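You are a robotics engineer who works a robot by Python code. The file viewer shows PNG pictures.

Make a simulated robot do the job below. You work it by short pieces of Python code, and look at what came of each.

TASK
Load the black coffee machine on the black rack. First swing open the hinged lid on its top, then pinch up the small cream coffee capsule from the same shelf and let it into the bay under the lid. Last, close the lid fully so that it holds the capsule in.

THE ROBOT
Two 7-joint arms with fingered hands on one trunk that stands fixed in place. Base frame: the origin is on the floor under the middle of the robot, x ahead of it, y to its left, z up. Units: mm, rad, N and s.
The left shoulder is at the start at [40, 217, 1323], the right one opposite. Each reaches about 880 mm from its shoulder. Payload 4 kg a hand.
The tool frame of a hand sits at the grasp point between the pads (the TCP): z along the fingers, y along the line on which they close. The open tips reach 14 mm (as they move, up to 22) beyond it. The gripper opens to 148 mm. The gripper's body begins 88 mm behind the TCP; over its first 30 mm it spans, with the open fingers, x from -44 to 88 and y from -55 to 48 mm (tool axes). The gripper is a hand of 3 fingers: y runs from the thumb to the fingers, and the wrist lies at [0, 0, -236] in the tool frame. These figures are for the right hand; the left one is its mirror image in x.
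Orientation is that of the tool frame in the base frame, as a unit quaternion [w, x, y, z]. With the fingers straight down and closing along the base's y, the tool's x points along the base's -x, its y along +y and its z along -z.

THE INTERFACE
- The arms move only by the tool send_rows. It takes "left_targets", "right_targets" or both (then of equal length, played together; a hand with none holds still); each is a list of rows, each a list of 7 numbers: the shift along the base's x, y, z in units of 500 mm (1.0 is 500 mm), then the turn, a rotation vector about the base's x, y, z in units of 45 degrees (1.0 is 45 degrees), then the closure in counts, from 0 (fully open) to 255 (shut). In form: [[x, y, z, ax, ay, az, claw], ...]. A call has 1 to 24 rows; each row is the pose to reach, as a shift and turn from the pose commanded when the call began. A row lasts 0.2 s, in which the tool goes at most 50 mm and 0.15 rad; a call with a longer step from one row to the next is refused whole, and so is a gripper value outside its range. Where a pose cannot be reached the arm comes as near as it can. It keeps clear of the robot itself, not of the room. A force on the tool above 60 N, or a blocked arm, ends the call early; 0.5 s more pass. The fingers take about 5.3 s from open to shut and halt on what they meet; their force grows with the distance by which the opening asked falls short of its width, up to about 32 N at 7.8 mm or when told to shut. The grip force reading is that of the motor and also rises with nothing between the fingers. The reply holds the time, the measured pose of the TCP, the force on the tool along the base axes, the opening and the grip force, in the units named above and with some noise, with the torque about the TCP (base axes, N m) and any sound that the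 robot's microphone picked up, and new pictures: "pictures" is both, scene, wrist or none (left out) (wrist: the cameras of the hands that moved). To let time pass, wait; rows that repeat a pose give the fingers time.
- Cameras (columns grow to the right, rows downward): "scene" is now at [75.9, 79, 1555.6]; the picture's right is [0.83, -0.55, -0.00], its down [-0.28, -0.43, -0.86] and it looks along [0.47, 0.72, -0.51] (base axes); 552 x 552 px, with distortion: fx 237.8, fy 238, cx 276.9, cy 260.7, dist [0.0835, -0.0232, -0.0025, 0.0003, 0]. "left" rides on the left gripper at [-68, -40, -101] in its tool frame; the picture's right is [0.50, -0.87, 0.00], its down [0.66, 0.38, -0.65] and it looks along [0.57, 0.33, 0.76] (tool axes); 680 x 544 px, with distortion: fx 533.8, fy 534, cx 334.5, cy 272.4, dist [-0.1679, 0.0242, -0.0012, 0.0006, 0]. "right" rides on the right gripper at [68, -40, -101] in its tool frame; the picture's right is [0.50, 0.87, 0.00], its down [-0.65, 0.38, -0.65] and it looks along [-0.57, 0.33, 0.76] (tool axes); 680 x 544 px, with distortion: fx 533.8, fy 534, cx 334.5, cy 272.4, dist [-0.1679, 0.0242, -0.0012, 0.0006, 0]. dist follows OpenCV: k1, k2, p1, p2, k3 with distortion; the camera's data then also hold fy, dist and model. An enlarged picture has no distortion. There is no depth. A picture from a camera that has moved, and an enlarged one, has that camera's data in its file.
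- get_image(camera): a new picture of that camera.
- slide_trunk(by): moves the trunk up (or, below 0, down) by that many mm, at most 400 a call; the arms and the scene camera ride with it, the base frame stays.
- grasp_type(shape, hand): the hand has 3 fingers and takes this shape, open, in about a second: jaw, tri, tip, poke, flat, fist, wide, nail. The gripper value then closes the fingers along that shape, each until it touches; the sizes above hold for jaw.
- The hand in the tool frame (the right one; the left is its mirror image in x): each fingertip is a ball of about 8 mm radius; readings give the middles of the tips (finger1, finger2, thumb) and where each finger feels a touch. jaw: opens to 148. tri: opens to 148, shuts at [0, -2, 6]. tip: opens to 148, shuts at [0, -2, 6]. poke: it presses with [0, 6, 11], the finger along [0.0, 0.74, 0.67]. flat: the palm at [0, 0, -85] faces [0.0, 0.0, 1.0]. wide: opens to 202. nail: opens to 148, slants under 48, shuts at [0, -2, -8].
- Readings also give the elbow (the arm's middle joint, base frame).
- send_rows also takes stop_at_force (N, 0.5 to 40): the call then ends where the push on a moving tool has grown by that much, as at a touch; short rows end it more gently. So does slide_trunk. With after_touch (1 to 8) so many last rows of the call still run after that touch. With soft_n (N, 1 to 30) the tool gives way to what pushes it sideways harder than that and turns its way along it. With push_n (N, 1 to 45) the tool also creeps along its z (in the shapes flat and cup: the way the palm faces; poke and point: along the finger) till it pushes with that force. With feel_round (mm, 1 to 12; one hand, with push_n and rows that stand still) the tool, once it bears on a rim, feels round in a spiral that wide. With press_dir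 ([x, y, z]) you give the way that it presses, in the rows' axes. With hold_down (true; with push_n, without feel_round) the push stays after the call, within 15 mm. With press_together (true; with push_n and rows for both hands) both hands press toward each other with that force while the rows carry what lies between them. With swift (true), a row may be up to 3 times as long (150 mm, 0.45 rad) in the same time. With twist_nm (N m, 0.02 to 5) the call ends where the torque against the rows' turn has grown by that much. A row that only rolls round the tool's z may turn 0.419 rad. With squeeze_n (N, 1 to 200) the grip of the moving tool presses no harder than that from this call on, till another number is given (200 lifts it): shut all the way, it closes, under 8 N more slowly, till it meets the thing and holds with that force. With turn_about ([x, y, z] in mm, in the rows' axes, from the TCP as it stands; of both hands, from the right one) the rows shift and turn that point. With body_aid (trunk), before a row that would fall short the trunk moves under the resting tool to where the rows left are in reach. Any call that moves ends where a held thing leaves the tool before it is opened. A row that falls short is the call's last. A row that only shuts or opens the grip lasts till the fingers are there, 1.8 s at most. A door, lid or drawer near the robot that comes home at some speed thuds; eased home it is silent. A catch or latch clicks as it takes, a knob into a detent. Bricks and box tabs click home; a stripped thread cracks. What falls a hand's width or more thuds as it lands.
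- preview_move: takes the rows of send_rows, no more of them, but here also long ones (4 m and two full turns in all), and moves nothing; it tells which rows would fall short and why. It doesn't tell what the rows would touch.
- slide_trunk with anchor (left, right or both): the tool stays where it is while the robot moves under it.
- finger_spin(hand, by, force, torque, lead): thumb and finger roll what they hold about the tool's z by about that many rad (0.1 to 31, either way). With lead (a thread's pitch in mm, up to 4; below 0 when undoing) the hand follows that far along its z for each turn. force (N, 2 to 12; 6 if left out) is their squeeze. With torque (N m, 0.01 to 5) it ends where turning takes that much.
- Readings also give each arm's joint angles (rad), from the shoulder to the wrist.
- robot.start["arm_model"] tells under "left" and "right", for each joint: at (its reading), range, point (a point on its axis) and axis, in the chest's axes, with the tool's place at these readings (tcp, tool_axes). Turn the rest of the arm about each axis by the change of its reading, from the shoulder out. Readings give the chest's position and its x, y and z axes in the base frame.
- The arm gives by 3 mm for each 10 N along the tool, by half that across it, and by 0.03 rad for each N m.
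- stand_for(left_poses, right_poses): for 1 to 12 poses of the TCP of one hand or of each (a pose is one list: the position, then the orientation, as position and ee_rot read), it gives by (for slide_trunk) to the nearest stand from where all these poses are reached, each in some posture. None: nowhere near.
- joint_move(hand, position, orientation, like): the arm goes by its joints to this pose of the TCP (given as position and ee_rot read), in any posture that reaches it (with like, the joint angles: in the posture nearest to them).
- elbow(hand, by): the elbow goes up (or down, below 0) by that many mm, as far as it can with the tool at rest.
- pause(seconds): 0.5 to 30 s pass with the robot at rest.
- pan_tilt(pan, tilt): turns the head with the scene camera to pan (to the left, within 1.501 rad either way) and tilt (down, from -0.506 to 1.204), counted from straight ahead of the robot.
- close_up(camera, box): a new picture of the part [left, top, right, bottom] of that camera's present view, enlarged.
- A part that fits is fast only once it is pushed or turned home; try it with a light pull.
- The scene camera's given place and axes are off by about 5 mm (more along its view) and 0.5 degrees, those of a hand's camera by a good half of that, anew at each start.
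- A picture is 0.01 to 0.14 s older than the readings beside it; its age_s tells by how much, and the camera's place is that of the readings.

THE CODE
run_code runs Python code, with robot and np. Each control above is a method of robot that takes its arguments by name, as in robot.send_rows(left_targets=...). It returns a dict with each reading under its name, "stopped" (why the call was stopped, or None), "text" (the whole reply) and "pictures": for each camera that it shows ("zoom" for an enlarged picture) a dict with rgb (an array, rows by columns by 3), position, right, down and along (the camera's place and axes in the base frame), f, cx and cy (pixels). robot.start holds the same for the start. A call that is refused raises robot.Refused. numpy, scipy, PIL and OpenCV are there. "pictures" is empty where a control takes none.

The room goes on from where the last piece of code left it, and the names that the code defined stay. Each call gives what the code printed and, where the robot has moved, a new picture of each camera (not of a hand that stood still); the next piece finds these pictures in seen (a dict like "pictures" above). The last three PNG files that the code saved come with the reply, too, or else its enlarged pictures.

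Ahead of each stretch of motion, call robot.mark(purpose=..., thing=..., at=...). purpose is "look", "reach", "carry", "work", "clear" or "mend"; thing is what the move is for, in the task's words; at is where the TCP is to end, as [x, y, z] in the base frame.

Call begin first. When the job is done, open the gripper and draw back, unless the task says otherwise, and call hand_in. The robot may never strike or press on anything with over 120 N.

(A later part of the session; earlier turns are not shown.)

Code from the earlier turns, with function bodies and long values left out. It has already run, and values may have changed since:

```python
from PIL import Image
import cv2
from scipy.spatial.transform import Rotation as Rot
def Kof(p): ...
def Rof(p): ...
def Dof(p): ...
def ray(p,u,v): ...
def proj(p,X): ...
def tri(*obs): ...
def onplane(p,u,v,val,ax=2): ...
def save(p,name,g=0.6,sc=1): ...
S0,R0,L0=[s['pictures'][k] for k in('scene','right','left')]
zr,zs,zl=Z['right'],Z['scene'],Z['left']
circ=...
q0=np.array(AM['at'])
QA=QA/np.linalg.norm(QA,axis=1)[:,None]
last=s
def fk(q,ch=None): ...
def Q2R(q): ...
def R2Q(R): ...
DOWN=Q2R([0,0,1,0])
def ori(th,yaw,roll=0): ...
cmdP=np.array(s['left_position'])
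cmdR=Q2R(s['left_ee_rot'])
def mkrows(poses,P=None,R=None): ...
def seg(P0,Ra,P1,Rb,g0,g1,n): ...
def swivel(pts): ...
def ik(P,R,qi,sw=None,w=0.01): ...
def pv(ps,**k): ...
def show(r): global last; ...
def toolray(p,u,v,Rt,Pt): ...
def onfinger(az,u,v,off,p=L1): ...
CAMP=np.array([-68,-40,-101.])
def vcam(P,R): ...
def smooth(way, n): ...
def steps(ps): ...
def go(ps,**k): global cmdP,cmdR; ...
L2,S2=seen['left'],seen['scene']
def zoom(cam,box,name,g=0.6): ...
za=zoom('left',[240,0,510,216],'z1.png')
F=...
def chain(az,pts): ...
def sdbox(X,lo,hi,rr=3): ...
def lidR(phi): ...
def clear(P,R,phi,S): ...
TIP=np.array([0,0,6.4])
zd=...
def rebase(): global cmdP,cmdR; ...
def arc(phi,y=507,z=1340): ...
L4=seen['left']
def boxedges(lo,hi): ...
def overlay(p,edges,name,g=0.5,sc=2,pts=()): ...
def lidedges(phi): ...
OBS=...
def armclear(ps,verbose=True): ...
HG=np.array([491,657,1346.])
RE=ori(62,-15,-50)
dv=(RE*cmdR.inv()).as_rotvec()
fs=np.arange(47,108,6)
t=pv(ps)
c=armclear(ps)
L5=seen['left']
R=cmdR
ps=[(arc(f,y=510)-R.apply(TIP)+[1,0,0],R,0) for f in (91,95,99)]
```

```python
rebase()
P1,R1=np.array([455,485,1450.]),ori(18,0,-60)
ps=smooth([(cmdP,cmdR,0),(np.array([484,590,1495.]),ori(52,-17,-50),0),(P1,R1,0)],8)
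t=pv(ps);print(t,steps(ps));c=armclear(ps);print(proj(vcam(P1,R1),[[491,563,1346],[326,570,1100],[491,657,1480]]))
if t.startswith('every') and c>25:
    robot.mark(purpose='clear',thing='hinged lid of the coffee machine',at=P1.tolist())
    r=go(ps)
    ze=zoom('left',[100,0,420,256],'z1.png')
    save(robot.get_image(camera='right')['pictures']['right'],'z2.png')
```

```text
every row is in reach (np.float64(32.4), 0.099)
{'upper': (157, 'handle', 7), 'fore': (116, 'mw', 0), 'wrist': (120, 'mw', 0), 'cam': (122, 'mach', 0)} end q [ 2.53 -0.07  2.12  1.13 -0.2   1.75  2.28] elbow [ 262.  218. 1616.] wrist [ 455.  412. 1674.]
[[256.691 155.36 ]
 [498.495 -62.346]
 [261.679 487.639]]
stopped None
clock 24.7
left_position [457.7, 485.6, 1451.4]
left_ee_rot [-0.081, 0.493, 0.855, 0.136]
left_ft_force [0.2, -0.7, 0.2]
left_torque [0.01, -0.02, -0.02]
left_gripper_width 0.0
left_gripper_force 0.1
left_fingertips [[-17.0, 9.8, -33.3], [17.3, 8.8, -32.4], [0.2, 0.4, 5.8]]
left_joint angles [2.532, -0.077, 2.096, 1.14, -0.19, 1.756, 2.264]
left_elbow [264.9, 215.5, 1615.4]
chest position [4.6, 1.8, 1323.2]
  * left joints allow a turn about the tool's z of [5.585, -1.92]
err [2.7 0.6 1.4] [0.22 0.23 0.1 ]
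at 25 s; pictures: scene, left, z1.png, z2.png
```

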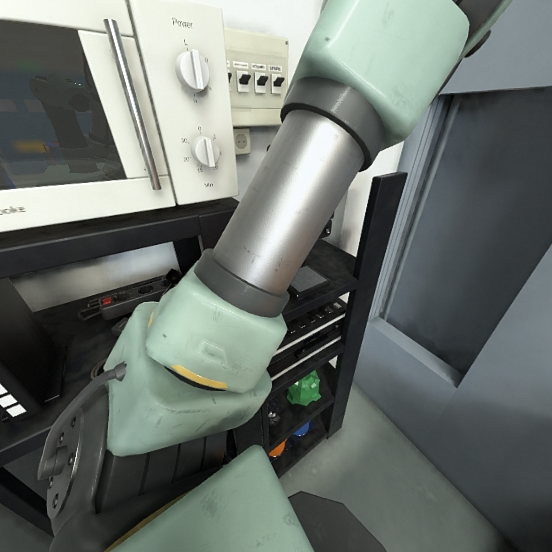

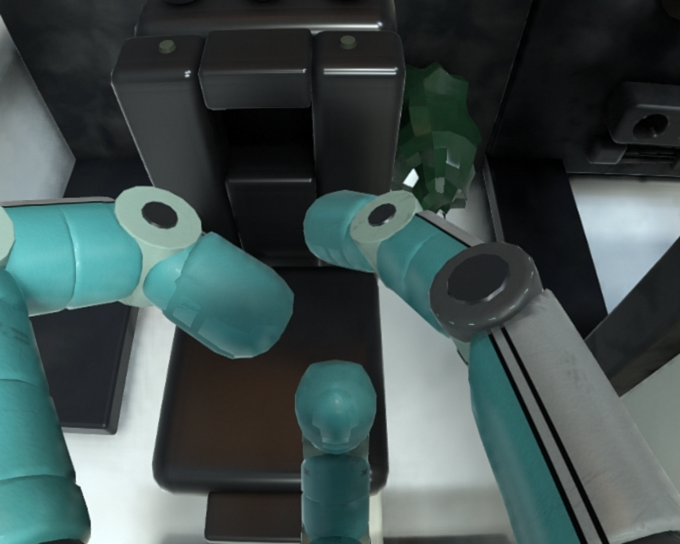

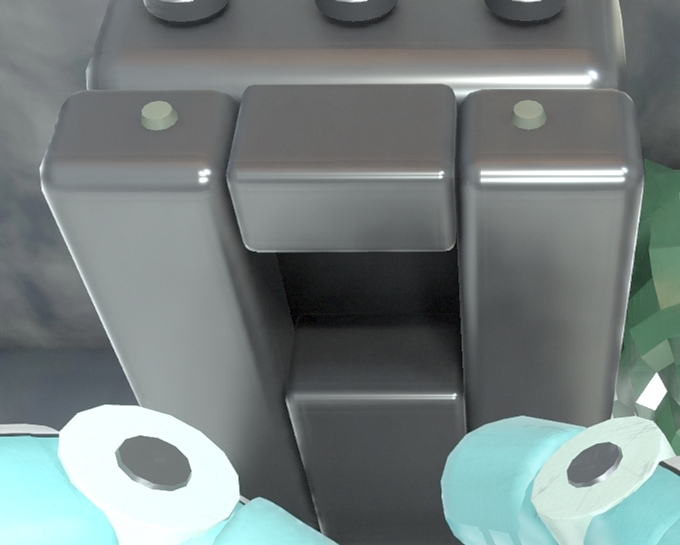

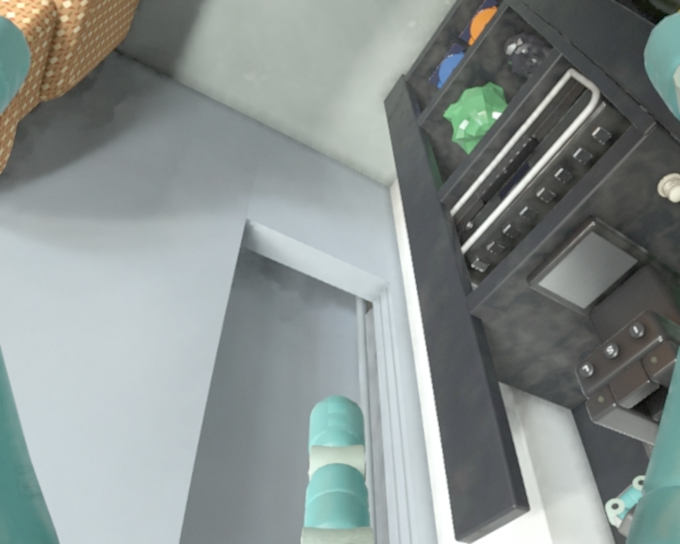

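```python
L6=seen['left']
print('lampL',tri((za,*F['lampL'][2]),(zd,549,156),(ze,529,110)),'lampR',tri((za,*F['lampR'][2]),(zd,160,77),(ze,156,111)))
print('lamps on z',onplane(ze,529,110,1320.4),onplane(ze,156,111,1320.4))
print('rear edge L',tri((ze,455,396),(L4,530,1)))
for z in (1340,1343,1346):
    print(z,[onplane(ze,u,v,z)[:2].round(1).tolist() for u,v in [(350,251),(246,245),(456,245),(375,397),(286,400),(464,400),(228,178),(456,178),(42,180),(642,180)]])
for y in (584,588,592): print(y,onplane(ze,380,317,y,1),onplane(ze,293,318,y,1))
overlay(L6,lidedges(88)+boxedges([467.5,541,1306],[514.5,588,1345]),'z1.png',0.5)
print('lid top',tri((L6,208,540),(L5,240,257)),tri((L6,209,492),(L5,253,175)))
print('shelf left edge',onplane(L6,531,0,1088),onplane(L6,487,150,1088),'mwshelf',onplane(L6,680,236,1380),onplane(L6,590,335,1380),onplane(L6,680,335,1412),onplane(L6,625,397,1412))
print('green top',tri((L6,440,205),(L2,570,172)))
```

```text
lampL (array([ 451.651,  519.725, 1320.111]), [0.6, 0.2, 0.6]) lampR (array([ 531.734,  520.114, 1319.949]), [0.8, 0.2, 0.6])
lamps on z [ 451.457  520.218 1320.4  ] [ 531.77   520.523 1320.4  ]
rear edge L (array([ 470.054,  594.59 , 1336.091]), [0.3, 0.3])
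1340 [[491.2, 541.6], [514.0, 539.9], [467.5, 539.8], [490.6, 590.7], [514.3, 591.9], [467.2, 591.9], [514.0, 522.3], [466.8, 522.2], [552.7, 522.8], [428.2, 522.7]]
1343 [[490.6, 538.9], [513.1, 537.2], [467.3, 537.2], [490.1, 587.2], [513.4, 588.4], [467.1, 588.4], [513.1, 519.9], [466.7, 519.9], [551.2, 520.4], [428.7, 520.3]]
1346 [[490.1, 536.2], [512.1, 534.6], [467.1, 534.6], [489.6, 583.8], [512.4, 584.9], [466.9, 584.9], [512.2, 517.6], [466.5, 517.5], [549.6, 518.1], [429.2, 518.0]]
584 [ 489.955  584.    1317.785] [ 513.316  584.    1318.163]
588 [ 490.583  588.    1313.788] [ 514.402  588.    1314.174]
592 [ 491.212  592.    1309.792] [ 515.488  592.    1310.185]
lid top (array([ 518.515,  652.756, 1507.264]), [0.6, 0.6]) (array([ 520.336,  656.109, 1484.023]), [0.3, 0.3])
shelf left edge [ 282.396  633.83  1088.   ] [ 279.159  827.311 1088.   ] mwshelf [ 284.932  581.507 1380.   ] [ 283.518  699.534 1380.   ] [ 266.221  630.859 1412.   ] [ 244.058  741.327 1412.   ]
green top (array([ 376.415,  698.258, 1273.422]), [1.7, 1.7])
at 25 s; pictures: z1.png
```

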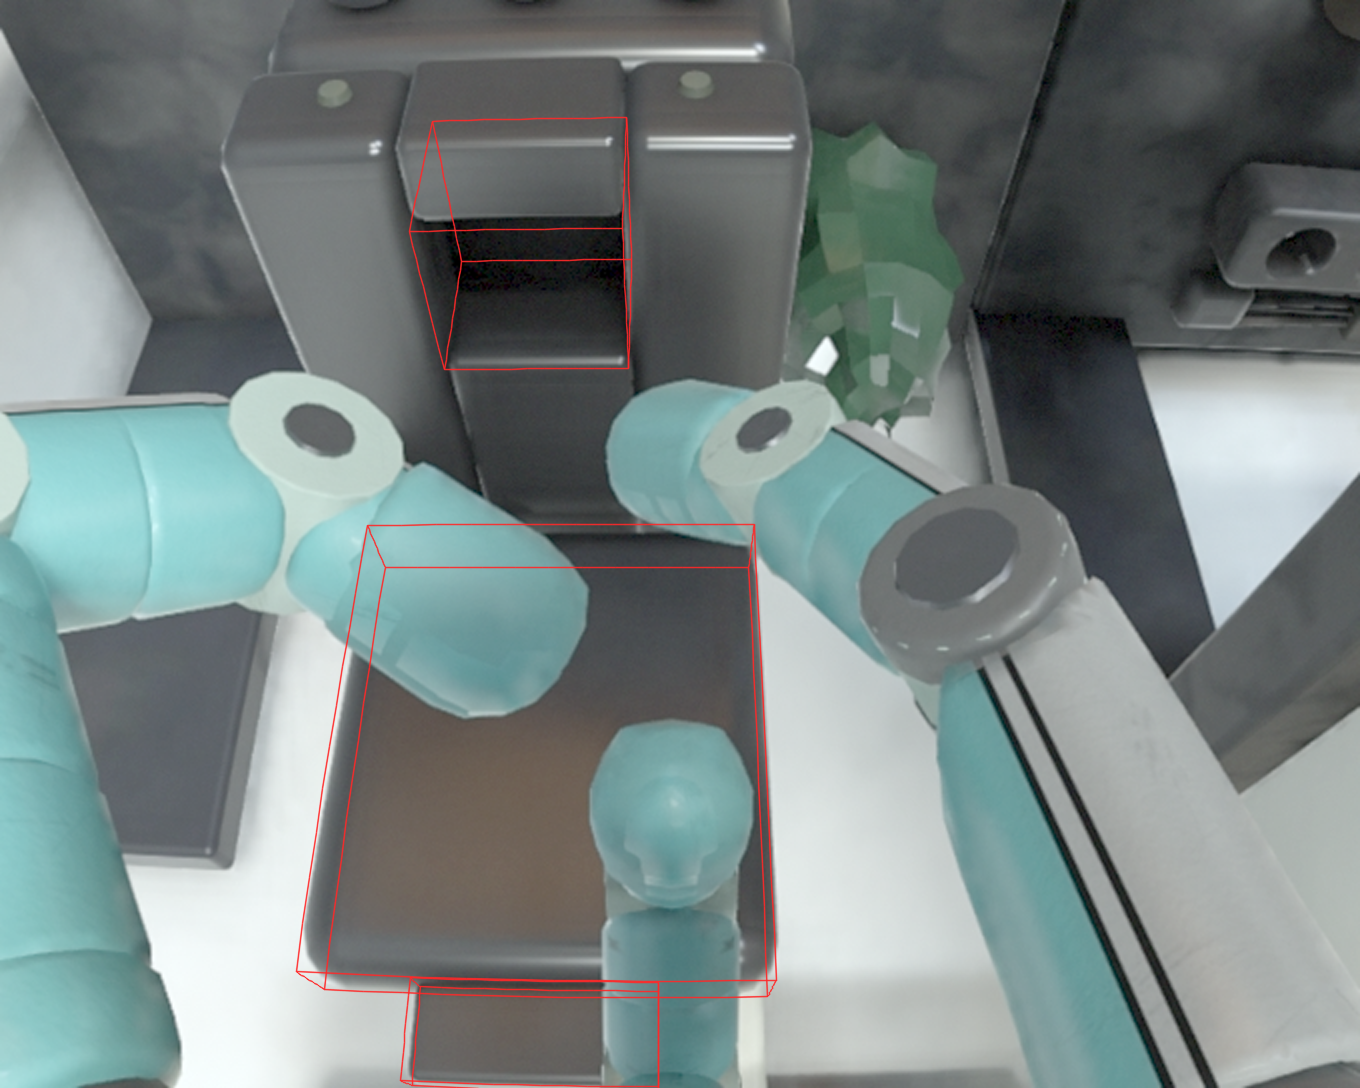

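```python
OBS['mwshelf']=([-300,478,1375],[282,830,1412]);OBS['post']=([175,478,0],[280,508,1412]);OBS['mach']=([429,512,1250],[553,800,1340]);OBS['green']=([300,660,1088],[420,800,1275]);OBS['lid']=([431,650,1340],[551,685,1510])
rebase()
W1,RW1=np.array([362,495,1270.]),ori(17,10,-65)
ps=smooth([(cmdP,cmdR,0),(np.array([395,486,1375.]),ori(18,5,-62),60),(W1,RW1,115)],12)
t=pv(ps);print(t,steps(ps));c=armclear(ps);print(proj(vcam(W1,RW1),[[326,570,1100]]))
if t.startswith('every') and c>20:
    robot.mark(purpose='reach',thing='small cream coffee capsule',at=W1.tolist())
    r=robot.grasp_type(shape='tip',hand='left');show(r)
    r=go(ps)
    save(robot.get_image(camera='right')['pictures']['right'],'z2.png')
```

```text
every row is in reach (np.float64(17.9), 0.01)
{'upper': (162, 'handle', 0), 'fore': (70, 'mw', 11), 'wrist': (29, 'mach', 11), 'cam': (99, 'post', 11)} end q [ 2.49 -0.15  2.13  1.9   0.27  0.97  2.35] elbow [ 276.  189. 1604.] wrist [ 374.  427. 1495.]
[[378.533  72.442]]
stopped None
clock 25.6
left_position [457.4, 485.8, 1450.9]
left_ee_rot [-0.081, 0.493, 0.856, 0.135]
left_ft_force [-0.3, -0.3, -0.1]
left_torque [-0.03, 0.0, -0.01]
left_gripper_width 145.0
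left_gripper_force 0.1
left_fingertips [[-66.8, 39.2, 7.3], [67.0, 38.7, 7.4], [-0.2, -78.3, 6.6]]
left_joint angles [2.532, -0.079, 2.096, 1.143, -0.187, 1.752, 2.264]
left_elbow [264.9, 215.5, 1615.4]
chest position [4.6, 1.6, 1323.2]
stopped None
clock 28.7
left_position [357.8, 495.1, 1269.1]
left_ee_rot [-0.091, 0.458, 0.876, 0.118]
left_ft_force [-0.5, 0.4, -0.5]
left_torque [0.01, -0.01, -0.01]
left_gripper_width 74.8
left_gripper_force 0.1
left_fingertips [[-37.9, 21.7, 4.8], [38.4, 22.5, 5.0], [0.2, -46.7, 6.8]]
left_joint angles [2.51, -0.148, 2.131, 1.923, 0.257, 0.951, 2.349]
left_elbow [269.3, 187.6, 1608.8]
chest position [5.3, 1.2, 1322.3]
  * left joints allow a turn about the tool's z of [6.109, -2.269]
err [-4.2  0.1 -0.9] [ 0.13  0.09 -0.19]
at 29 s; pictures: scene, left, z2.png
```

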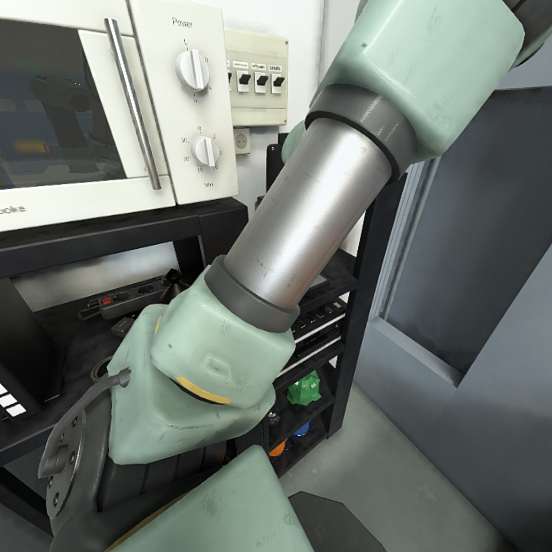

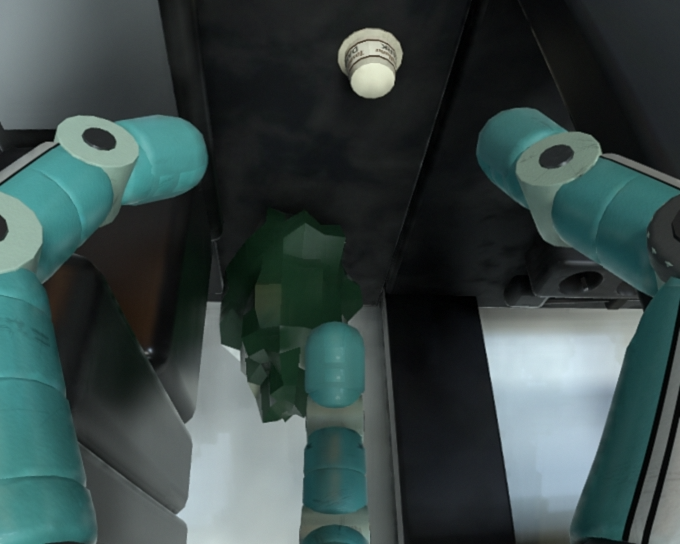

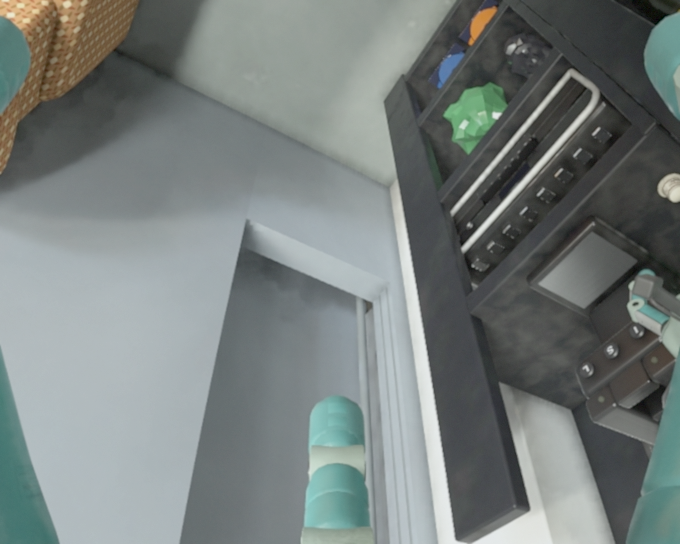

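```python
L7,S7=seen['left'],seen['scene']
def axes(q):
    CA=np.array(last['chest axes']).T;R=np.eye(3);out=[]
    for i in range(7):
        out.append(CA@R@QA[i]);R=R@Rot.from_rotvec(QA[i]*(q[i]-q0[i])).as_matrix()
    return np.array(out)
q=np.array(last['left_joint angles']);p_,r_,pts=fk(q);ax=axes(q);print(p_,pts,ax)
zf=zoom('scene',[200,80,380,260],'z0.png',0.8)
overlay(zf,[(pts[5],pts[5]+120*ax[5]),(pts[4],pts[5]),(pts[5],p_)]+boxedges(*OBS['mwshelf']),'z1.png',0.7,pts=[pts[5]+d*ax[5] for d in (0,40,80,120)])
zg=zoom('left',[315,18,425,106],'z2.png',1)
```

```text
[ 355.597  493.852 1271.167] [[  41.503  146.501 1323.017]
 [  41.517  216.601 1323.038]
 [ 105.578  200.533 1410.476]
 [ 270.077  188.051 1608.093]
 [ 315.783  267.026 1586.087]
 [ 366.839  425.128 1496.247]
 [ 364.186  441.184 1443.708]] [[-0.    -1.     0.   ]
 [-0.807  0.     0.591]
 [-0.584  0.147 -0.798]
 [-0.637  0.526  0.564]
 [-0.27  -0.837  0.476]
 [-0.828 -0.012  0.561]
 [ 0.048 -0.292  0.955]]
at 29 s; pictures: z0.png, z1.png, z2.png
```

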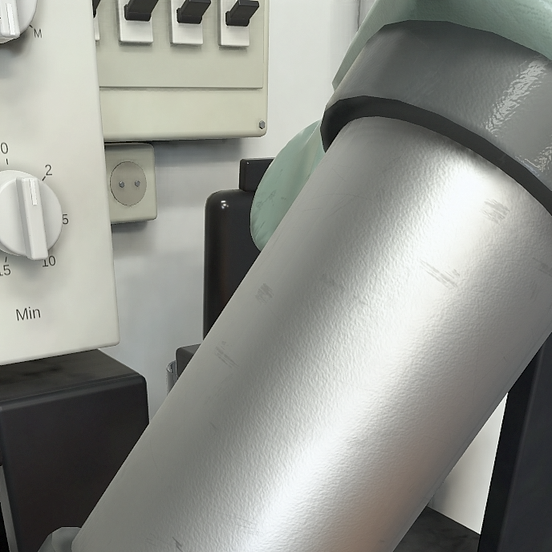

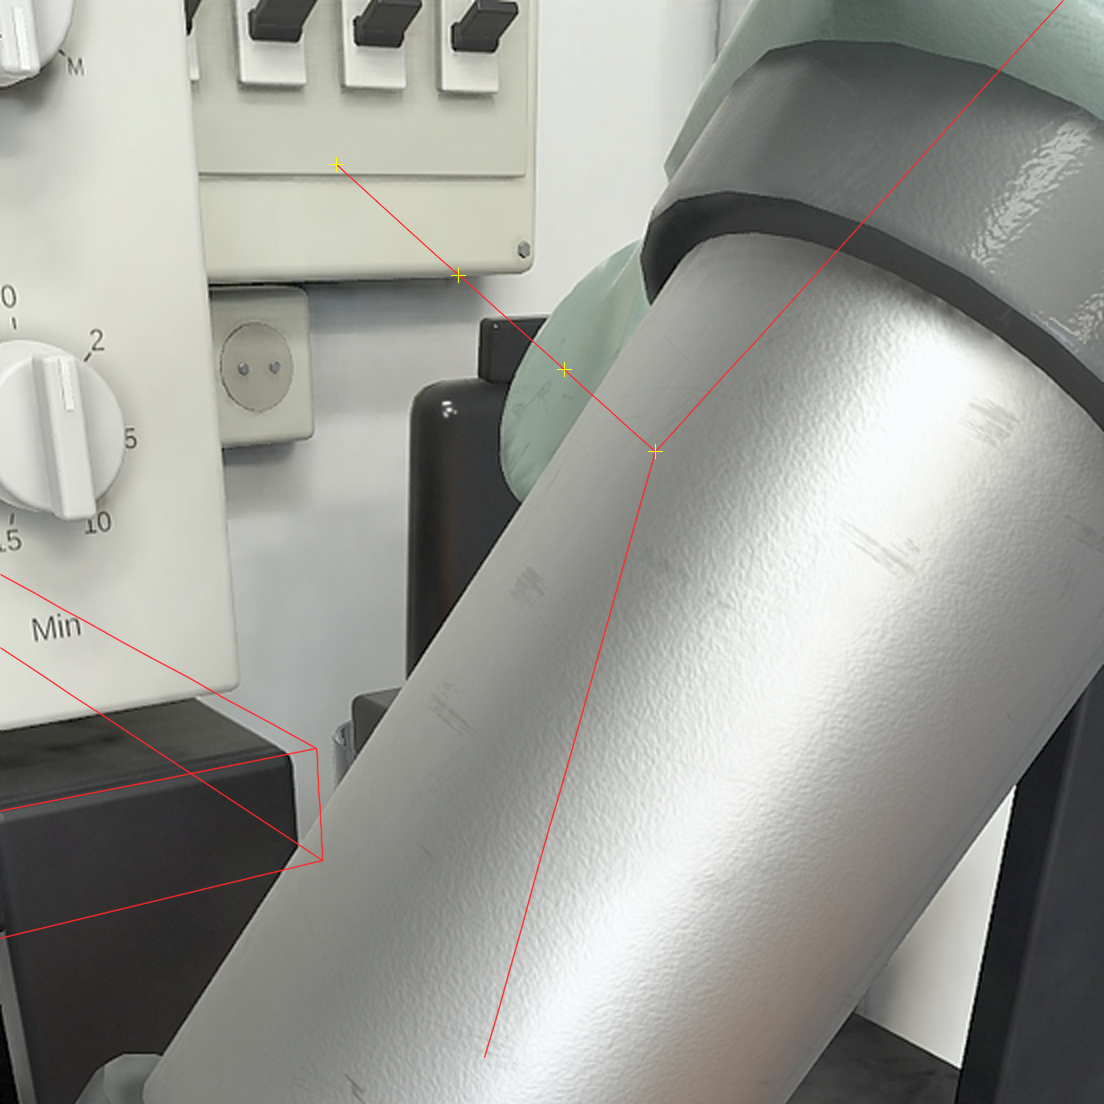

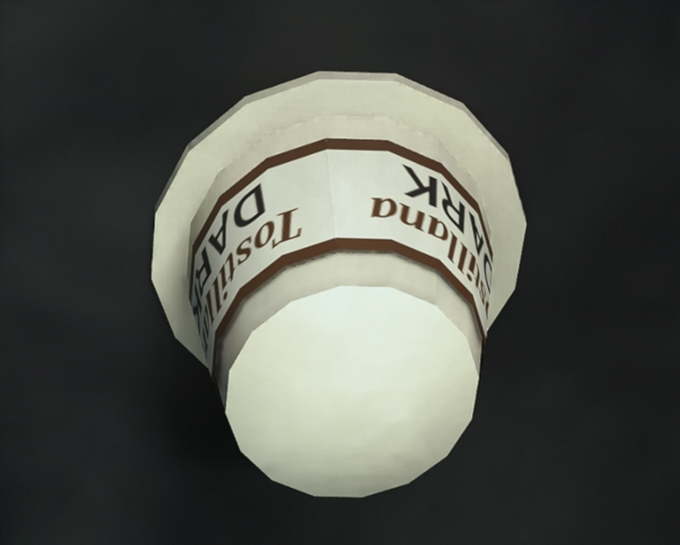

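```python
top_g=[(347,286),(392,289),(436,305),(467,336),(479,376),(472,419),(445,457),(408,483),(361,496),(315,495),(273,481),(241,453),(226,414),(229,371),(252,331),(295,300)]
fl_g=[(322,80),(396,82),(463,110),(509,159),(526,222),(516,286),(245,104),(188,152),(155,215),(152,279),(175,337)]
print('top',tri((zg,353,392),(zl,306,276)),'K',tri((zg,404,166),(zl,429,226)))
for z in (1105,1110,1115,1120):
    print(z,circ(np.array([onplane(zg,u,v,z) for u,v in top_g])),onplane(zl,306,276,z))
for z in (1075,1080,1085,1090):
    print(z,circ(np.array([onplane(zg,u,v,z) for u,v in fl_g])),onplane(zl,349,233,z))
print('corner',tri((zf,145,377),(L0,165,172)),'mach side',onplane(L7,192,440,429,0),onplane(L7,186,513,429,0),onplane(L7,197,405,429,0))
```

```text
top (array([ 326.66 ,  574.846, 1103.243]), [0.8, 0.8]) K (array([ 322.217,  561.784, 1086.502]), [1.4, 1.4])
1105 (array([327.804, 574.249]), np.float64(11.979643516437648)) [ 325.997  573.692 1105.   ]
1110 (array([328.701, 570.425]), np.float64(11.728708377819736)) [ 326.256  571.43  1110.   ]
1115 (array([329.597, 566.601]), np.float64(11.47777323924956)) [ 326.514  569.167 1115.   ]
1120 (array([330.494, 562.778]), np.float64(11.226838100647365)) [ 326.772  566.905 1120.   ]
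1075 (array([326.429, 580.178]), np.float64(19.07586941323837)) [ 325.692  577.158 1075.   ]
1080 (array([327.251, 576.671]), np.float64(18.720903477017345)) [ 325.94   574.979 1080.   ]
1085 (array([328.073, 573.164]), np.float64(18.365937540763525)) [ 326.188  572.8   1085.   ]
1090 (array([328.895, 569.657]), np.float64(18.010971604542835)) [ 326.436  570.621 1090.   ]
corner (array([ 272.119,  476.41 , 1412.384]), [0.1, 0.1]) mach side [ 429.     733.052 1257.428] [ 429.     733.546 1302.6  ] [ 429.     739.756 1231.968]
at 29 s; pictures: none, as the robot has not moved
```

```python
OBS['mwshelf']=([-300,476,1375],[277,830,1413]);OBS['post']=([175,476,0],[277,508,1413]);OBS['shelf']=([270,478,1040],[780,830,1078])
def tilt(tx,ty,yaw): # wrist leans tx toward +x, ty toward -y
    return Rot.from_rotvec(np.radians([ty,tx,0]))*Rot.from_euler('z',yaw,degrees=True)*DOWN
rebase();print(swivel(pts))
TC=np.array([0,-1,6.])
for tx,ty in [(6,5),(8,5),(8,8),(9,3),(7,10)]:
    RG=tilt(tx,ty,-55);G=np.array([327,575,1094.])-RG.apply(TC)
    ps=seg(cmdP,cmdR,G+[2,-2,40],RG,115,165,8)+[(G,RG,165)]
    print(tx,ty,pv(ps));armclear(ps)
```

```text
38.13592371934239
6 5 every row is in reach
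{'upper': (74, 'knobs', 8), 'fore': (17, 'mwshelf', 7), 'wrist': (22, 'mach', 2), 'cam': (40, 'post', 8)} end q [2.23 0.3  2.2  1.77 0.49 0.81 2.12] elbow [ 324.  347. 1518.] wrist [ 353.  555. 1333.]
8 5 every row is in reach
{'upper': (76, 'knobs', 8), 'fore': (13, 'mach', 8), 'wrist': (16, 'mach', 8), 'cam': (43, 'post', 8)} end q [2.21 0.29 2.21 1.74 0.42 0.84 2.18] elbow [ 326.  345. 1514.] wrist [ 361.  555. 1332.]
8 8 every row is in reach
{'upper': (86, 'knobs', 8), 'fore': (13, 'mach', 8), 'wrist': (16, 'mach', 8), 'cam': (43, 'post', 8)} end q [2.21 0.26 2.21 1.78 0.47 0.77 2.19] elbow [ 331.  334. 1515.] wrist [ 361.  542. 1331.]
9 3 every row is in reach
{'upper': (72, 'knobs', 8), 'fore': (8, 'mach', 8), 'wrist': (11, 'mach', 8), 'cam': (45, 'post', 8)} end q [2.2  0.31 2.21 1.7  0.38 0.91 2.18] elbow [ 327.  351. 1510.] wrist [ 366.  563. 1332.]
7 10 every row is in reach
{'upper': (89, 'knobs', 8), 'fore': (17, 'mach', 8), 'wrist': (20, 'mach', 8), 'cam': (41, 'post', 8)} end q [2.22 0.25 2.22 1.82 0.51 0.69 2.2 ] elbow [ 329.  330. 1520.] wrist [ 357.  534. 1330.]
at 29 s; pictures: scene
```

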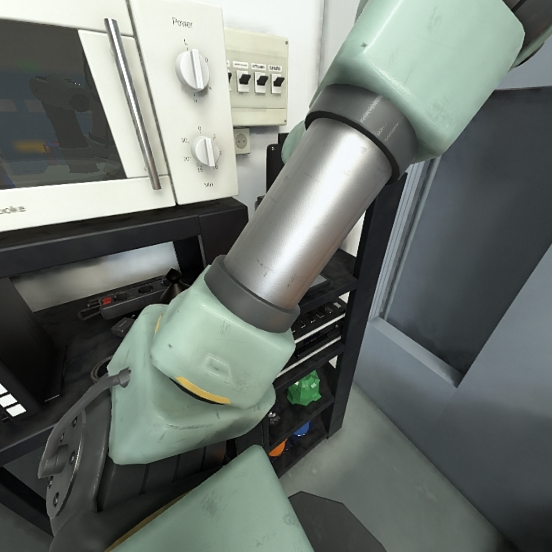

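```python
RG=tilt(7,7,-55);G=np.array([327,575,1094.])-RG.apply(TC)
Pp=G+[6,-12,52]
ps=seg(cmdP,cmdR,Pp,RG,115,162,8)
t=pv(ps);print(t,steps(ps));c=armclear(ps)
if t.startswith('every') and c>14:
    robot.mark(purpose='reach',thing='small cream coffee capsule',at=G.tolist())
    r=go(ps)
    zh=zoom('scene',[190,100,370,280],'z1.png',0.8)
```

```text
every row is in reach (np.float64(17.2), 0.023)
{'upper': (95, 'knobs', 7), 'fore': (24, 'mach', 7), 'wrist': (19, 'mach', 4), 'cam': (48, 'post', 7)} end q [2.32 0.21 2.18 1.78 0.33 0.88 2.24] elbow [ 310.  317. 1551.] wrist [ 363.  534. 1384.]
stopped None
clock 31.1
left_position [336.6, 561.4, 1151.6]
left_ee_rot [-0.081, 0.458, 0.885, 0.028]
left_ft_force [0.8, -1.1, -0.9]
left_torque [-0.01, 0.01, -0.01]
left_gripper_width 54.6
left_gripper_force 0.1
left_fingertips [[-30.0, 17.7, 5.0], [30.4, 17.1, 6.5], [-0.8, -35.3, 6.5]]
left_joint angles [2.354, 0.216, 2.197, 1.798, 0.297, 0.852, 2.283]
left_elbow [302.4, 319.8, 1560.9]
chest position [3.4, 2.2, 1321.6]
  * left joints allow a turn about the tool's z of [6.109, -2.269]
err [ 2.1 -1.4 -0.3] [ 0.16 -0.26  0.25]
at 31 s; pictures: scene, left, z1.png
```

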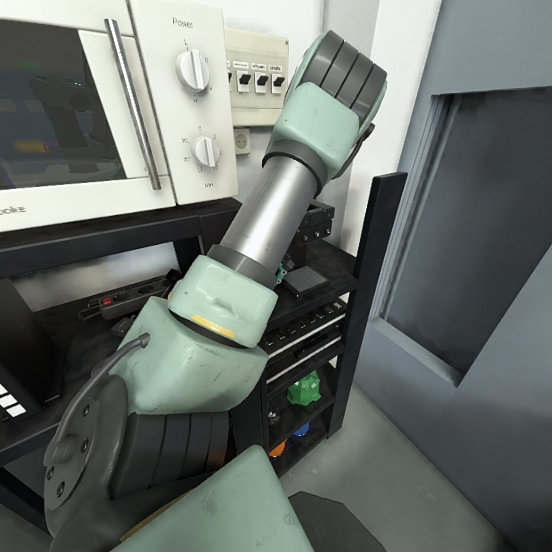

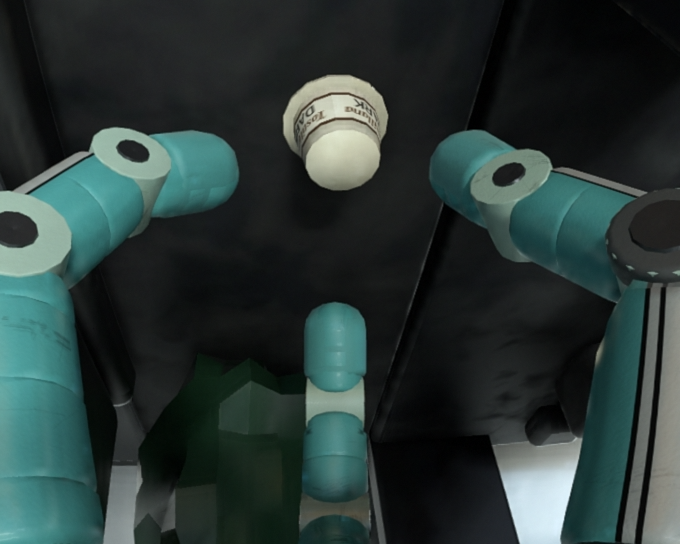

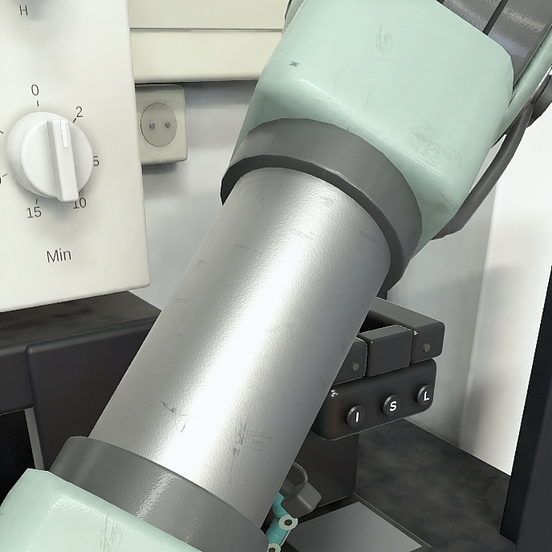

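```python
L8=seen['left']
zi=zoom('left',[250,62,425,202],'z1.png',1)
def capmask(p,thr=105):
    a=p['rgb'].astype(int);m=((a[...,0]>thr)&(a[...,0]>a[...,2]-3)).astype('uint8')
    m=cv2.morphologyEx(m,cv2.MORPH_CLOSE,np.ones((15,15),'uint8'))
    c=max(cv2.findContours(m,cv2.RETR_EXTERNAL,cv2.CHAIN_APPROX_NONE)[0],key=cv2.contourArea);return c[:,0].astype(float)
print('top',tri((zg,353,392),(zl,306,276),(L8,343,159.5)),tri((zg,353,392),(L8,343,159.5)),tri((zl,306,276),(L8,343,159.5)))
for z in (1100,1104,1108): print(z,onplane(L8,343,159.5,z),np.linalg.norm(onplane(L8,306,161,z)-onplane(L8,380.5,158,z))/2)
for z in (1075,1080,1085): print(z,circ(np.array([onplane(L8,u,v,z) for u,v in [(283,130),(285,112),(294,95),(310,83),(330,76.5),(350,77),(369,85),(382,98),(387,116),(384,135),(290,148)]])))
```

```text
top (array([ 326.694,  576.064, 1100.722]), [0.9, 1.0, 0.8]) (array([ 331.953,  557.38 , 1126.08 ]), [0.5, 0.5]) (array([ 326.164,  577.442, 1097.481]), [0.6, 0.6])
1100 [ 327.206  575.982 1100.   ] 12.330446344038853
1104 [ 328.003  573.065 1104.   ] 11.982865051747403
1108 [ 328.801  570.148 1108.   ] 11.635283759455957
1075 (array([326.802, 578.374]), np.float64(19.271114006642136))
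1080 (array([327.662, 575.203]), np.float64(18.69378884165373))
1085 (array([328.522, 572.031]), np.float64(18.116463676691183))
at 31 s; pictures: z1.png
```

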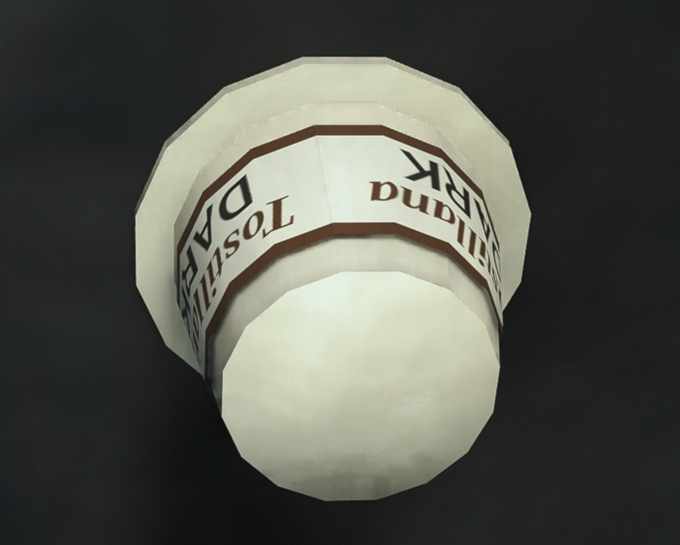

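```python
rebase()
TC=np.array([0,0,6.]);G=np.array([327.5,574.7,1093.5])-RG.apply(TC)
ps=[(G+[4,-6,34],RG,166),(G+[1,-1,16],RG,172),(G,RG,176)]
print(steps(ps));armclear(ps)
robot.mark(purpose='reach',thing='small cream coffee capsule',at=G.tolist())
r=go(ps,stop_at_force=5)
zj=zoom('left',[200,150,470,366],'z1.png',0.9)
```

```text
(np.float64(19.8), 0.007)
{'upper': (70, 'knobs', 2), 'fore': (17, 'mach', 1), 'wrist': (19, 'mach', 0), 'cam': (41, 'post', 2)} end q [2.26 0.3  2.26 1.78 0.39 0.73 2.27] elbow [ 315.  348. 1525.] wrist [ 357.  545. 1332.]
stopped None
clock 34.0
left_position [328.6, 576.3, 1101.5]
left_ee_rot [-0.08, 0.462, 0.883, 0.026]
left_ft_force [0.3, 0.5, 3.1]
left_torque [-0.06, -0.08, -0.01]
left_gripper_width 45.4
left_gripper_force 0.1
left_fingertips [[-25.8, 15.4, 6.2], [27.2, 14.7, 6.6], [-0.1, -31.5, 6.0]]
left_joint angles [2.281, 0.311, 2.253, 1.792, 0.377, 0.719, 2.265]
left_elbow [309.7, 354.8, 1531.2]
chest position [4.8, 1.4, 1320.9]
  * left_touch [[-28.2, 11.1, 15.5], None, None]
  * left joints allow a turn about the tool's z of [6.109, -2.269]
err [0.4 2.3 2.1] [-0.13 -0.22 -0.24]
at 34 s; pictures: scene, left, z1.png
```

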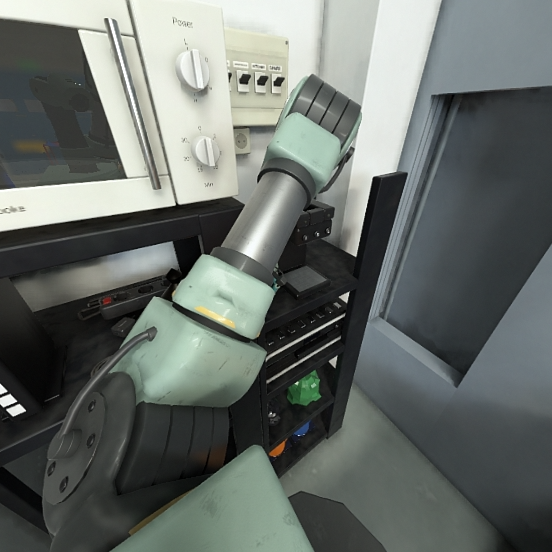

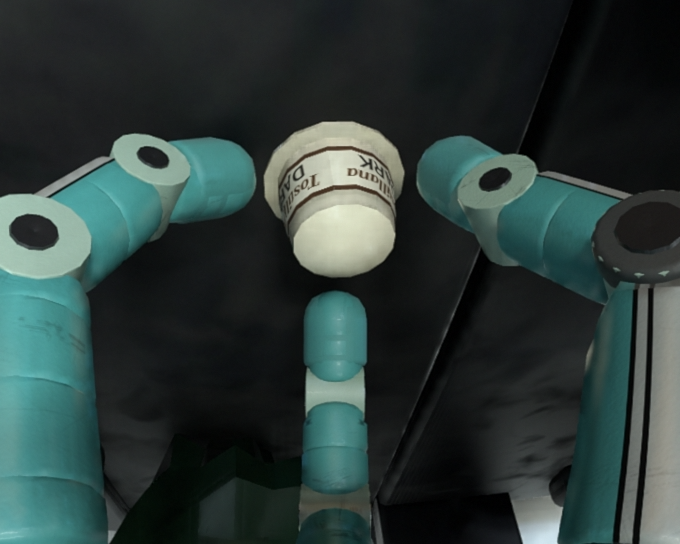

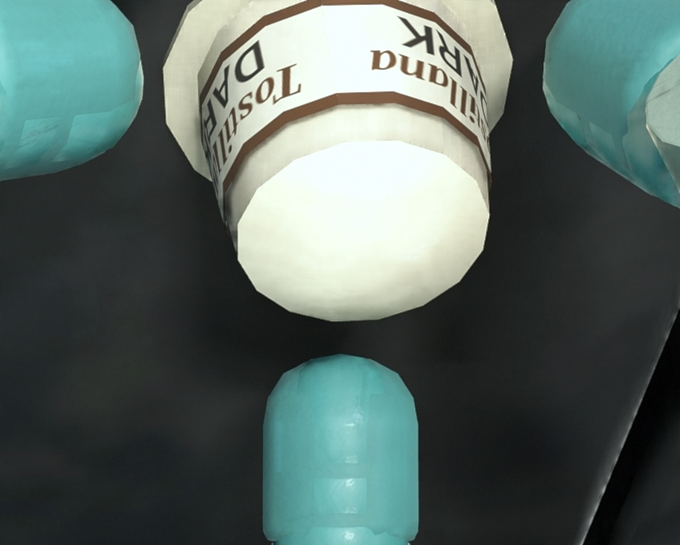

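```python
L9=seen['left'];rebase()
print('touch',cmdP+cmdR.apply([-28.2,11.1,15.5]),'tips',cmdP+cmdR.apply(last['left_fingertips']),(cmdP+cmdR.apply(last['left_fingertips'])).mean(0))
top_j=[(365,141),(410,143),(450,157),(478,182),(490,213),(485,251),(462,285),(426,309),(380,320),(333,321),(290,309),(256,289),(238,259),(238,224),(252,191),(281,166),(320,149)]
top_i=[(352,271),(403,271),(453,291),(487,324),(500,370),(493,417),(464,459),(422,488),(374,501),(324,499),(275,481),(240,449),(221,405),(224,360),(249,317),(292,285)]
for z in (1100,1104,1108,1112):
    print(z,circ(np.array([onplane(zj,u,v,z) for u,v in top_j])),circ(np.array([onplane(zi,u,v,z) for u,v in top_i])),circ(np.array([onplane(zg,u,v,z) for u,v in top_g])))
for z in (1078,1081,1084): print(z,circ(np.array([onplane(L9,u,v,z) for u,v in [(264,176),(274,151),(294,133),(321,124),(351,123),(378,131),(396,149),(404,171),(400,196),(266,200),(278,218)]])))
```

```text
touch [ 351.687  561.619 1081.248] tips [[ 354.958  564.911 1090.693]
 [ 324.636  607.571 1099.077]
 [ 302.126  558.924 1096.45 ]] [ 327.24   577.136 1095.407]
1100 (array([327.598, 576.738]), np.float64(12.597116042117953)) (array([327.039, 576.635]), np.float64(12.456364567903872)) (array([326.908, 578.073]), np.float64(12.23057865502421))
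1104 (array([328.508, 572.745]), np.float64(12.03848561895892)) (array([327.842, 573.7  ]), np.float64(12.105233783743259)) (array([327.625, 575.014]), np.float64(12.029830544156631))
1108 (array([329.417, 568.753]), np.float64(11.479855195804948)) (array([328.644, 570.764]), np.float64(11.754102999576505)) (array([328.342, 571.955]), np.float64(11.82908243330061))
1112 (array([330.326, 564.76 ]), np.float64(10.921224772656815)) (array([329.446, 567.829]), np.float64(11.402972215431117)) (array([329.059, 568.896]), np.float64(11.628334322399178))
1078 (array([327.942, 575.892]), np.float64(19.19180322667412))
1081 (array([328.481, 573.507]), np.float64(18.678653407772998))
1084 (array([329.02 , 571.122]), np.float64(18.165503588879506))
at 34 s; pictures: none, as the robot has not moved
```

```python
print(proj(L9,cmdP+cmdR.apply(last['left_fingertips'])))
G2=cmdP+[1,-3,2.5]
robot.mark(purpose='reach',thing='small cream coffee capsule',at=G2.tolist())
r=go([(G2,cmdR,180),(G2,cmdR,255)],squeeze_n=8)
zk=zoom('left',[210,100,470,308],'z1.png',0.9)
```

```text
[[229.139 180.674]
 [343.491 317.721]
 [459.964 177.151]]
stopped stopped in row 2 (left hand): the held thing left the tool; the commanded pose is now the measured one
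clock 37.5
left_position [328.4, 574.3, 1102.1]
left_ee_rot [-0.082, 0.462, 0.883, 0.025]
left_ft_force [1.0, 0.1, 0.2]
left_torque [0.01, 0.0, -0.03]
left_gripper_width 5.7
left_gripper_force 0.1
left_fingertips [[-11.4, 7.5, 6.5], [3.3, 1.9, 6.9], [0.2, -13.8, 5.9]]
left_joint angles [2.281, 0.298, 2.251, 1.801, 0.38, 0.721, 2.267]
left_elbow [313.1, 346.4, 1531.8]
chest position [4.2, 2.6, 1322.2]
  * left joints allow a turn about the tool's z of [6.109, -2.269]
  * stopped in row 2 (left hand) the held thing left the tool; the commanded pose is now the measured one
err [-1.2  1.  -1.9] [0.   0.26 0.02]
at 38 s; pictures: scene, left, z1.png
```

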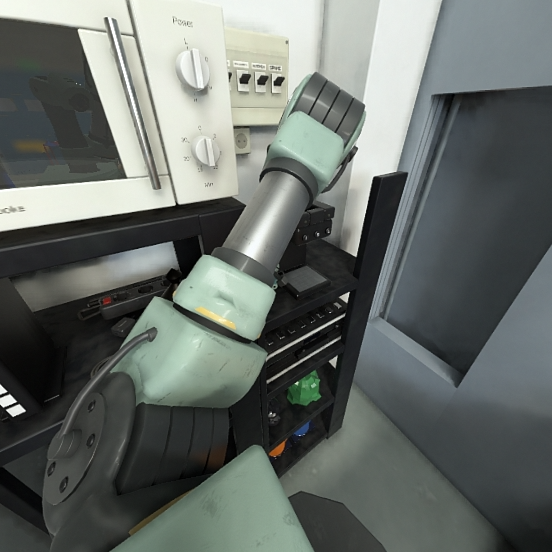

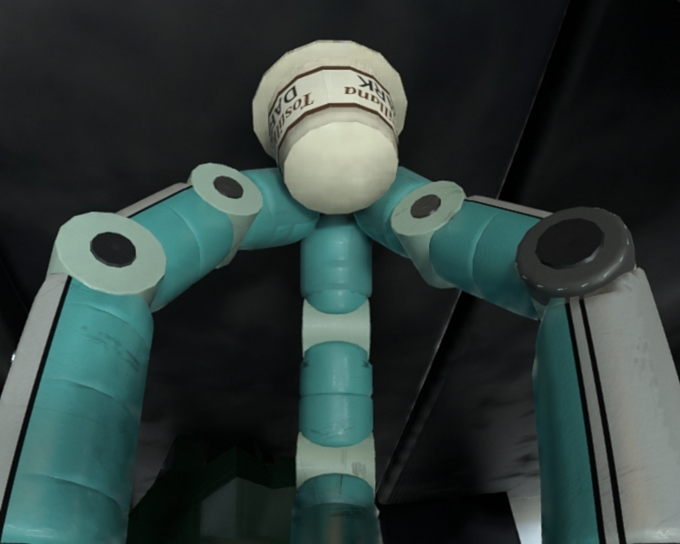

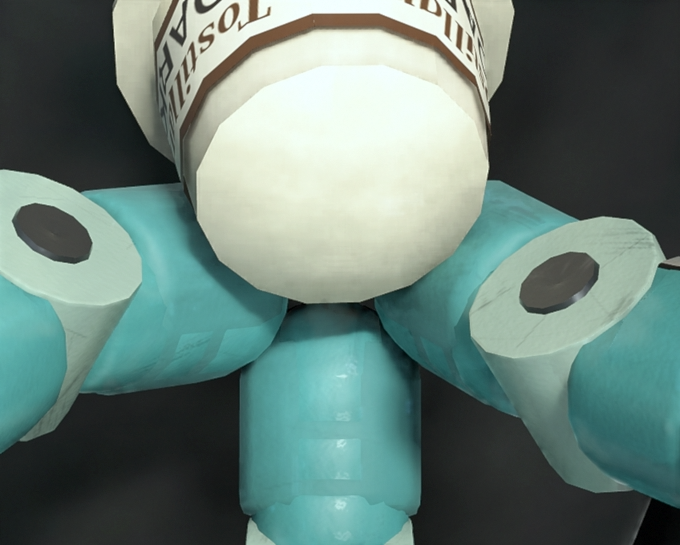

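```python
L10=seen['left'];rebase()
top_k=[(320,66),(385,65),(440,81),(477,115),(490,162),(481,214),(449,259),(408,289),(364,302),(315,303),(267,293),(224,264),(198,220),(197,170),(217,121),(262,85)]
for z in (1100,1104,1108): print(z,circ(np.array([onplane(zk,u,v,z) for u,v in top_k])))
for z in (1078,1081,1084): print(z,circ(np.array([onplane(L10,u,v,z) for u,v in [(252,104),(263,76),(286,54),(317,42),(352,42),(381,55),(400,76),(407,103),(402,130),(254,131),(265,152)]])))
print(cmdP+cmdR.apply(last['left_fingertips']))
print(last['text'])
```

```text
1100 (array([328.631, 553.654]), np.float64(12.552159828537132))
1104 (array([329.424, 550.614]), np.float64(12.001022185107772))
1108 (array([330.218, 547.573]), np.float64(11.44988454172554))
1078 (array([328.834, 553.355]), np.float64(19.114823680186845))
1081 (array([329.308, 551.526]), np.float64(18.60779917938872))
1084 (array([329.782, 549.697]), np.float64(18.100774678596753))
[[ 340.139  570.12  1093.545]
 [ 327.27   578.892 1095.795]
 [ 316.26   567.275 1096.756]]
clock: 37.5
left_position: [328.4, 574.3, 1102.1]
left_ee_rot: [-0.082, 0.462, 0.883, 0.025]
left_ft_force: [1.0, 0.1, 0.2]
left_torque: [0.01, 0.0, -0.03]
left_gripper_width: 5.7
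left_gripper_force: 0.1
left_shape: tip
left_fingertips: [[-11.4, 7.5, 6.5], [3.3, 1.9, 6.9], [0.2, -13.8, 5.9]]
left_joint angles: [2.281, 0.298, 2.251, 1.801, 0.38, 0.721, 2.267]
left_elbow: [313.1, 346.4, 1531.8]
right_position: [313.5, 31.9, 1580.2]
right_ee_rot: [0.0, 0.0, 1.0, 0.0]
right_ft_force: [-0.1, -0.1, 0.8]
right_torque: [-0.03, 0.05, 0.0]
right_gripper_width: 148.0
right_gripper_force: 0.0
right_shape: jaw
right_fingertips: [[71.2, 40.9, 5.9], [-70.8, 41.2, 6.6], [0.4, -81.8, 5.9]]
right_joint angles: [2.833, -0.101, -2.077, 0.831, -1.525, 2.838, 1.23]
right_elbow: [164.0, -153.6, 1667.1]
left joints allow a turn about the tool's z of: [6.109, -2.269]
trunk travel left (down, up): [-493.0, 13.0]
chest position: [4.2, 2.6, 1322.2]
chest axes: [[1.0, 0.0, -0.0035], [0.0, 1.0, -0.0019], [0.0035, 0.0019, 1.0]]
head pan, tilt: [0.986, 0.536]
stopped in row 2 (left hand): the held thing left the tool; the commanded pose is now the measured one
at 38 s; pictures: none, as the robot has not moved
```

```python
RG=tilt(6,2,-55);G=np.array([327.5,551,1097.2])-RG.apply(TC)
B=cmdP+[0,4,4]
ps=[(B,cmdR,240),(B,cmdR,172)]+seg(B,cmdR,G+[0,0,0.5],RG,172,172,3)
print(steps(ps),pv(ps));c=armclear(ps)
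if c>12:
    robot.mark(purpose='mend',thing='small cream coffee capsule',at=G.tolist())
    r=go(ps)
    zk=zoom('left',[210,100,470,308],'z1.png',0.9)
```

```text
(np.float64(9.2), 0.029) every row is in reach
{'upper': (61, 'knobs', 4), 'fore': (12, 'post', 4), 'wrist': (20, 'mach', 1), 'cam': (40, 'post', 3)} end q [2.31 0.31 2.27 1.81 0.36 0.79 2.25] elbow [ 306.  352. 1537.] wrist [ 353.  543. 1338.]
at 38 s; pictures: scene, left
```

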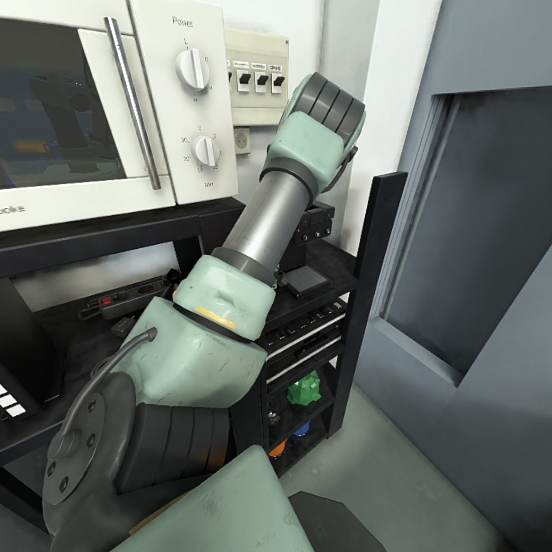

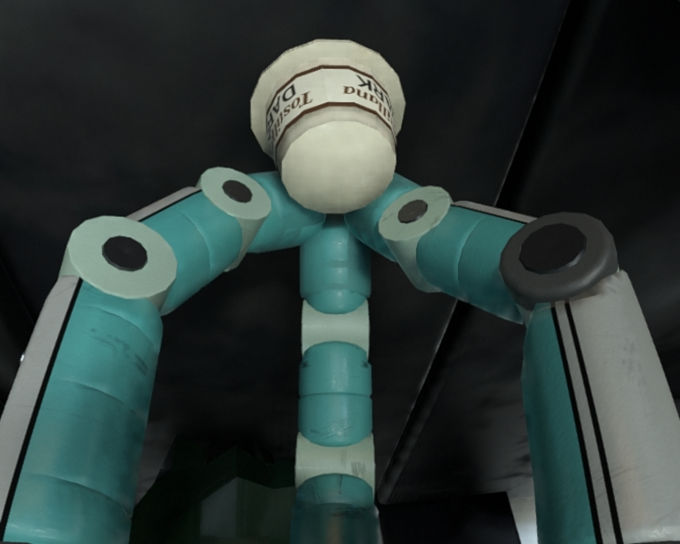

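```python
RG=tilt(7,2,-55);G=np.array([327.8,551,1097.2])-RG.apply(TC)
B=cmdP+[0,4,4]
ps=[(B,cmdR,235),(B,cmdR,172)]+seg(B,cmdR,G+[0,0,0.5],RG,172,172,3)
print(steps(ps));c=armclear(ps)
robot.mark(purpose='mend',thing='small cream coffee capsule',at=G.tolist())
r=go(ps)
zk=zoom('left',[210,100,470,308],'z1.png',0.9)
```

```text
(np.float64(9.2), 0.028)
{'upper': (65, 'knobs', 4), 'fore': (16, 'post', 4), 'wrist': (20, 'mach', 4), 'cam': (41, 'post', 1)} end q [2.29 0.3  2.27 1.79 0.35 0.82 2.26] elbow [ 310.  350. 1534.] wrist [ 357.  543. 1337.]
stopped None
clock 39.9
left_position [330.3, 549.9, 1103.8]
left_ee_rot [-0.061, 0.462, 0.885, -0.012]
left_ft_force [-0.4, -0.9, -0.2]
left_torque [-0.03, 0.01, 0.03]
left_gripper_width 47.5
left_gripper_force 0.1
left_fingertips [[-28.4, 16.0, 5.6], [28.3, 15.6, 6.0], [-0.6, -33.0, 6.4]]
left_joint angles [2.299, 0.297, 2.264, 1.81, 0.363, 0.81, 2.239]
left_elbow [306.7, 346.7, 1537.5]
chest position [4.2, 2.4, 1322.2]
  * left joints allow a turn about the tool's z of [5.934, -2.269]
err [ 1.8 -0.9  0.1] [ 0.   -0.16 -0.14]
at 40 s; pictures: scene, left, z1.png
```

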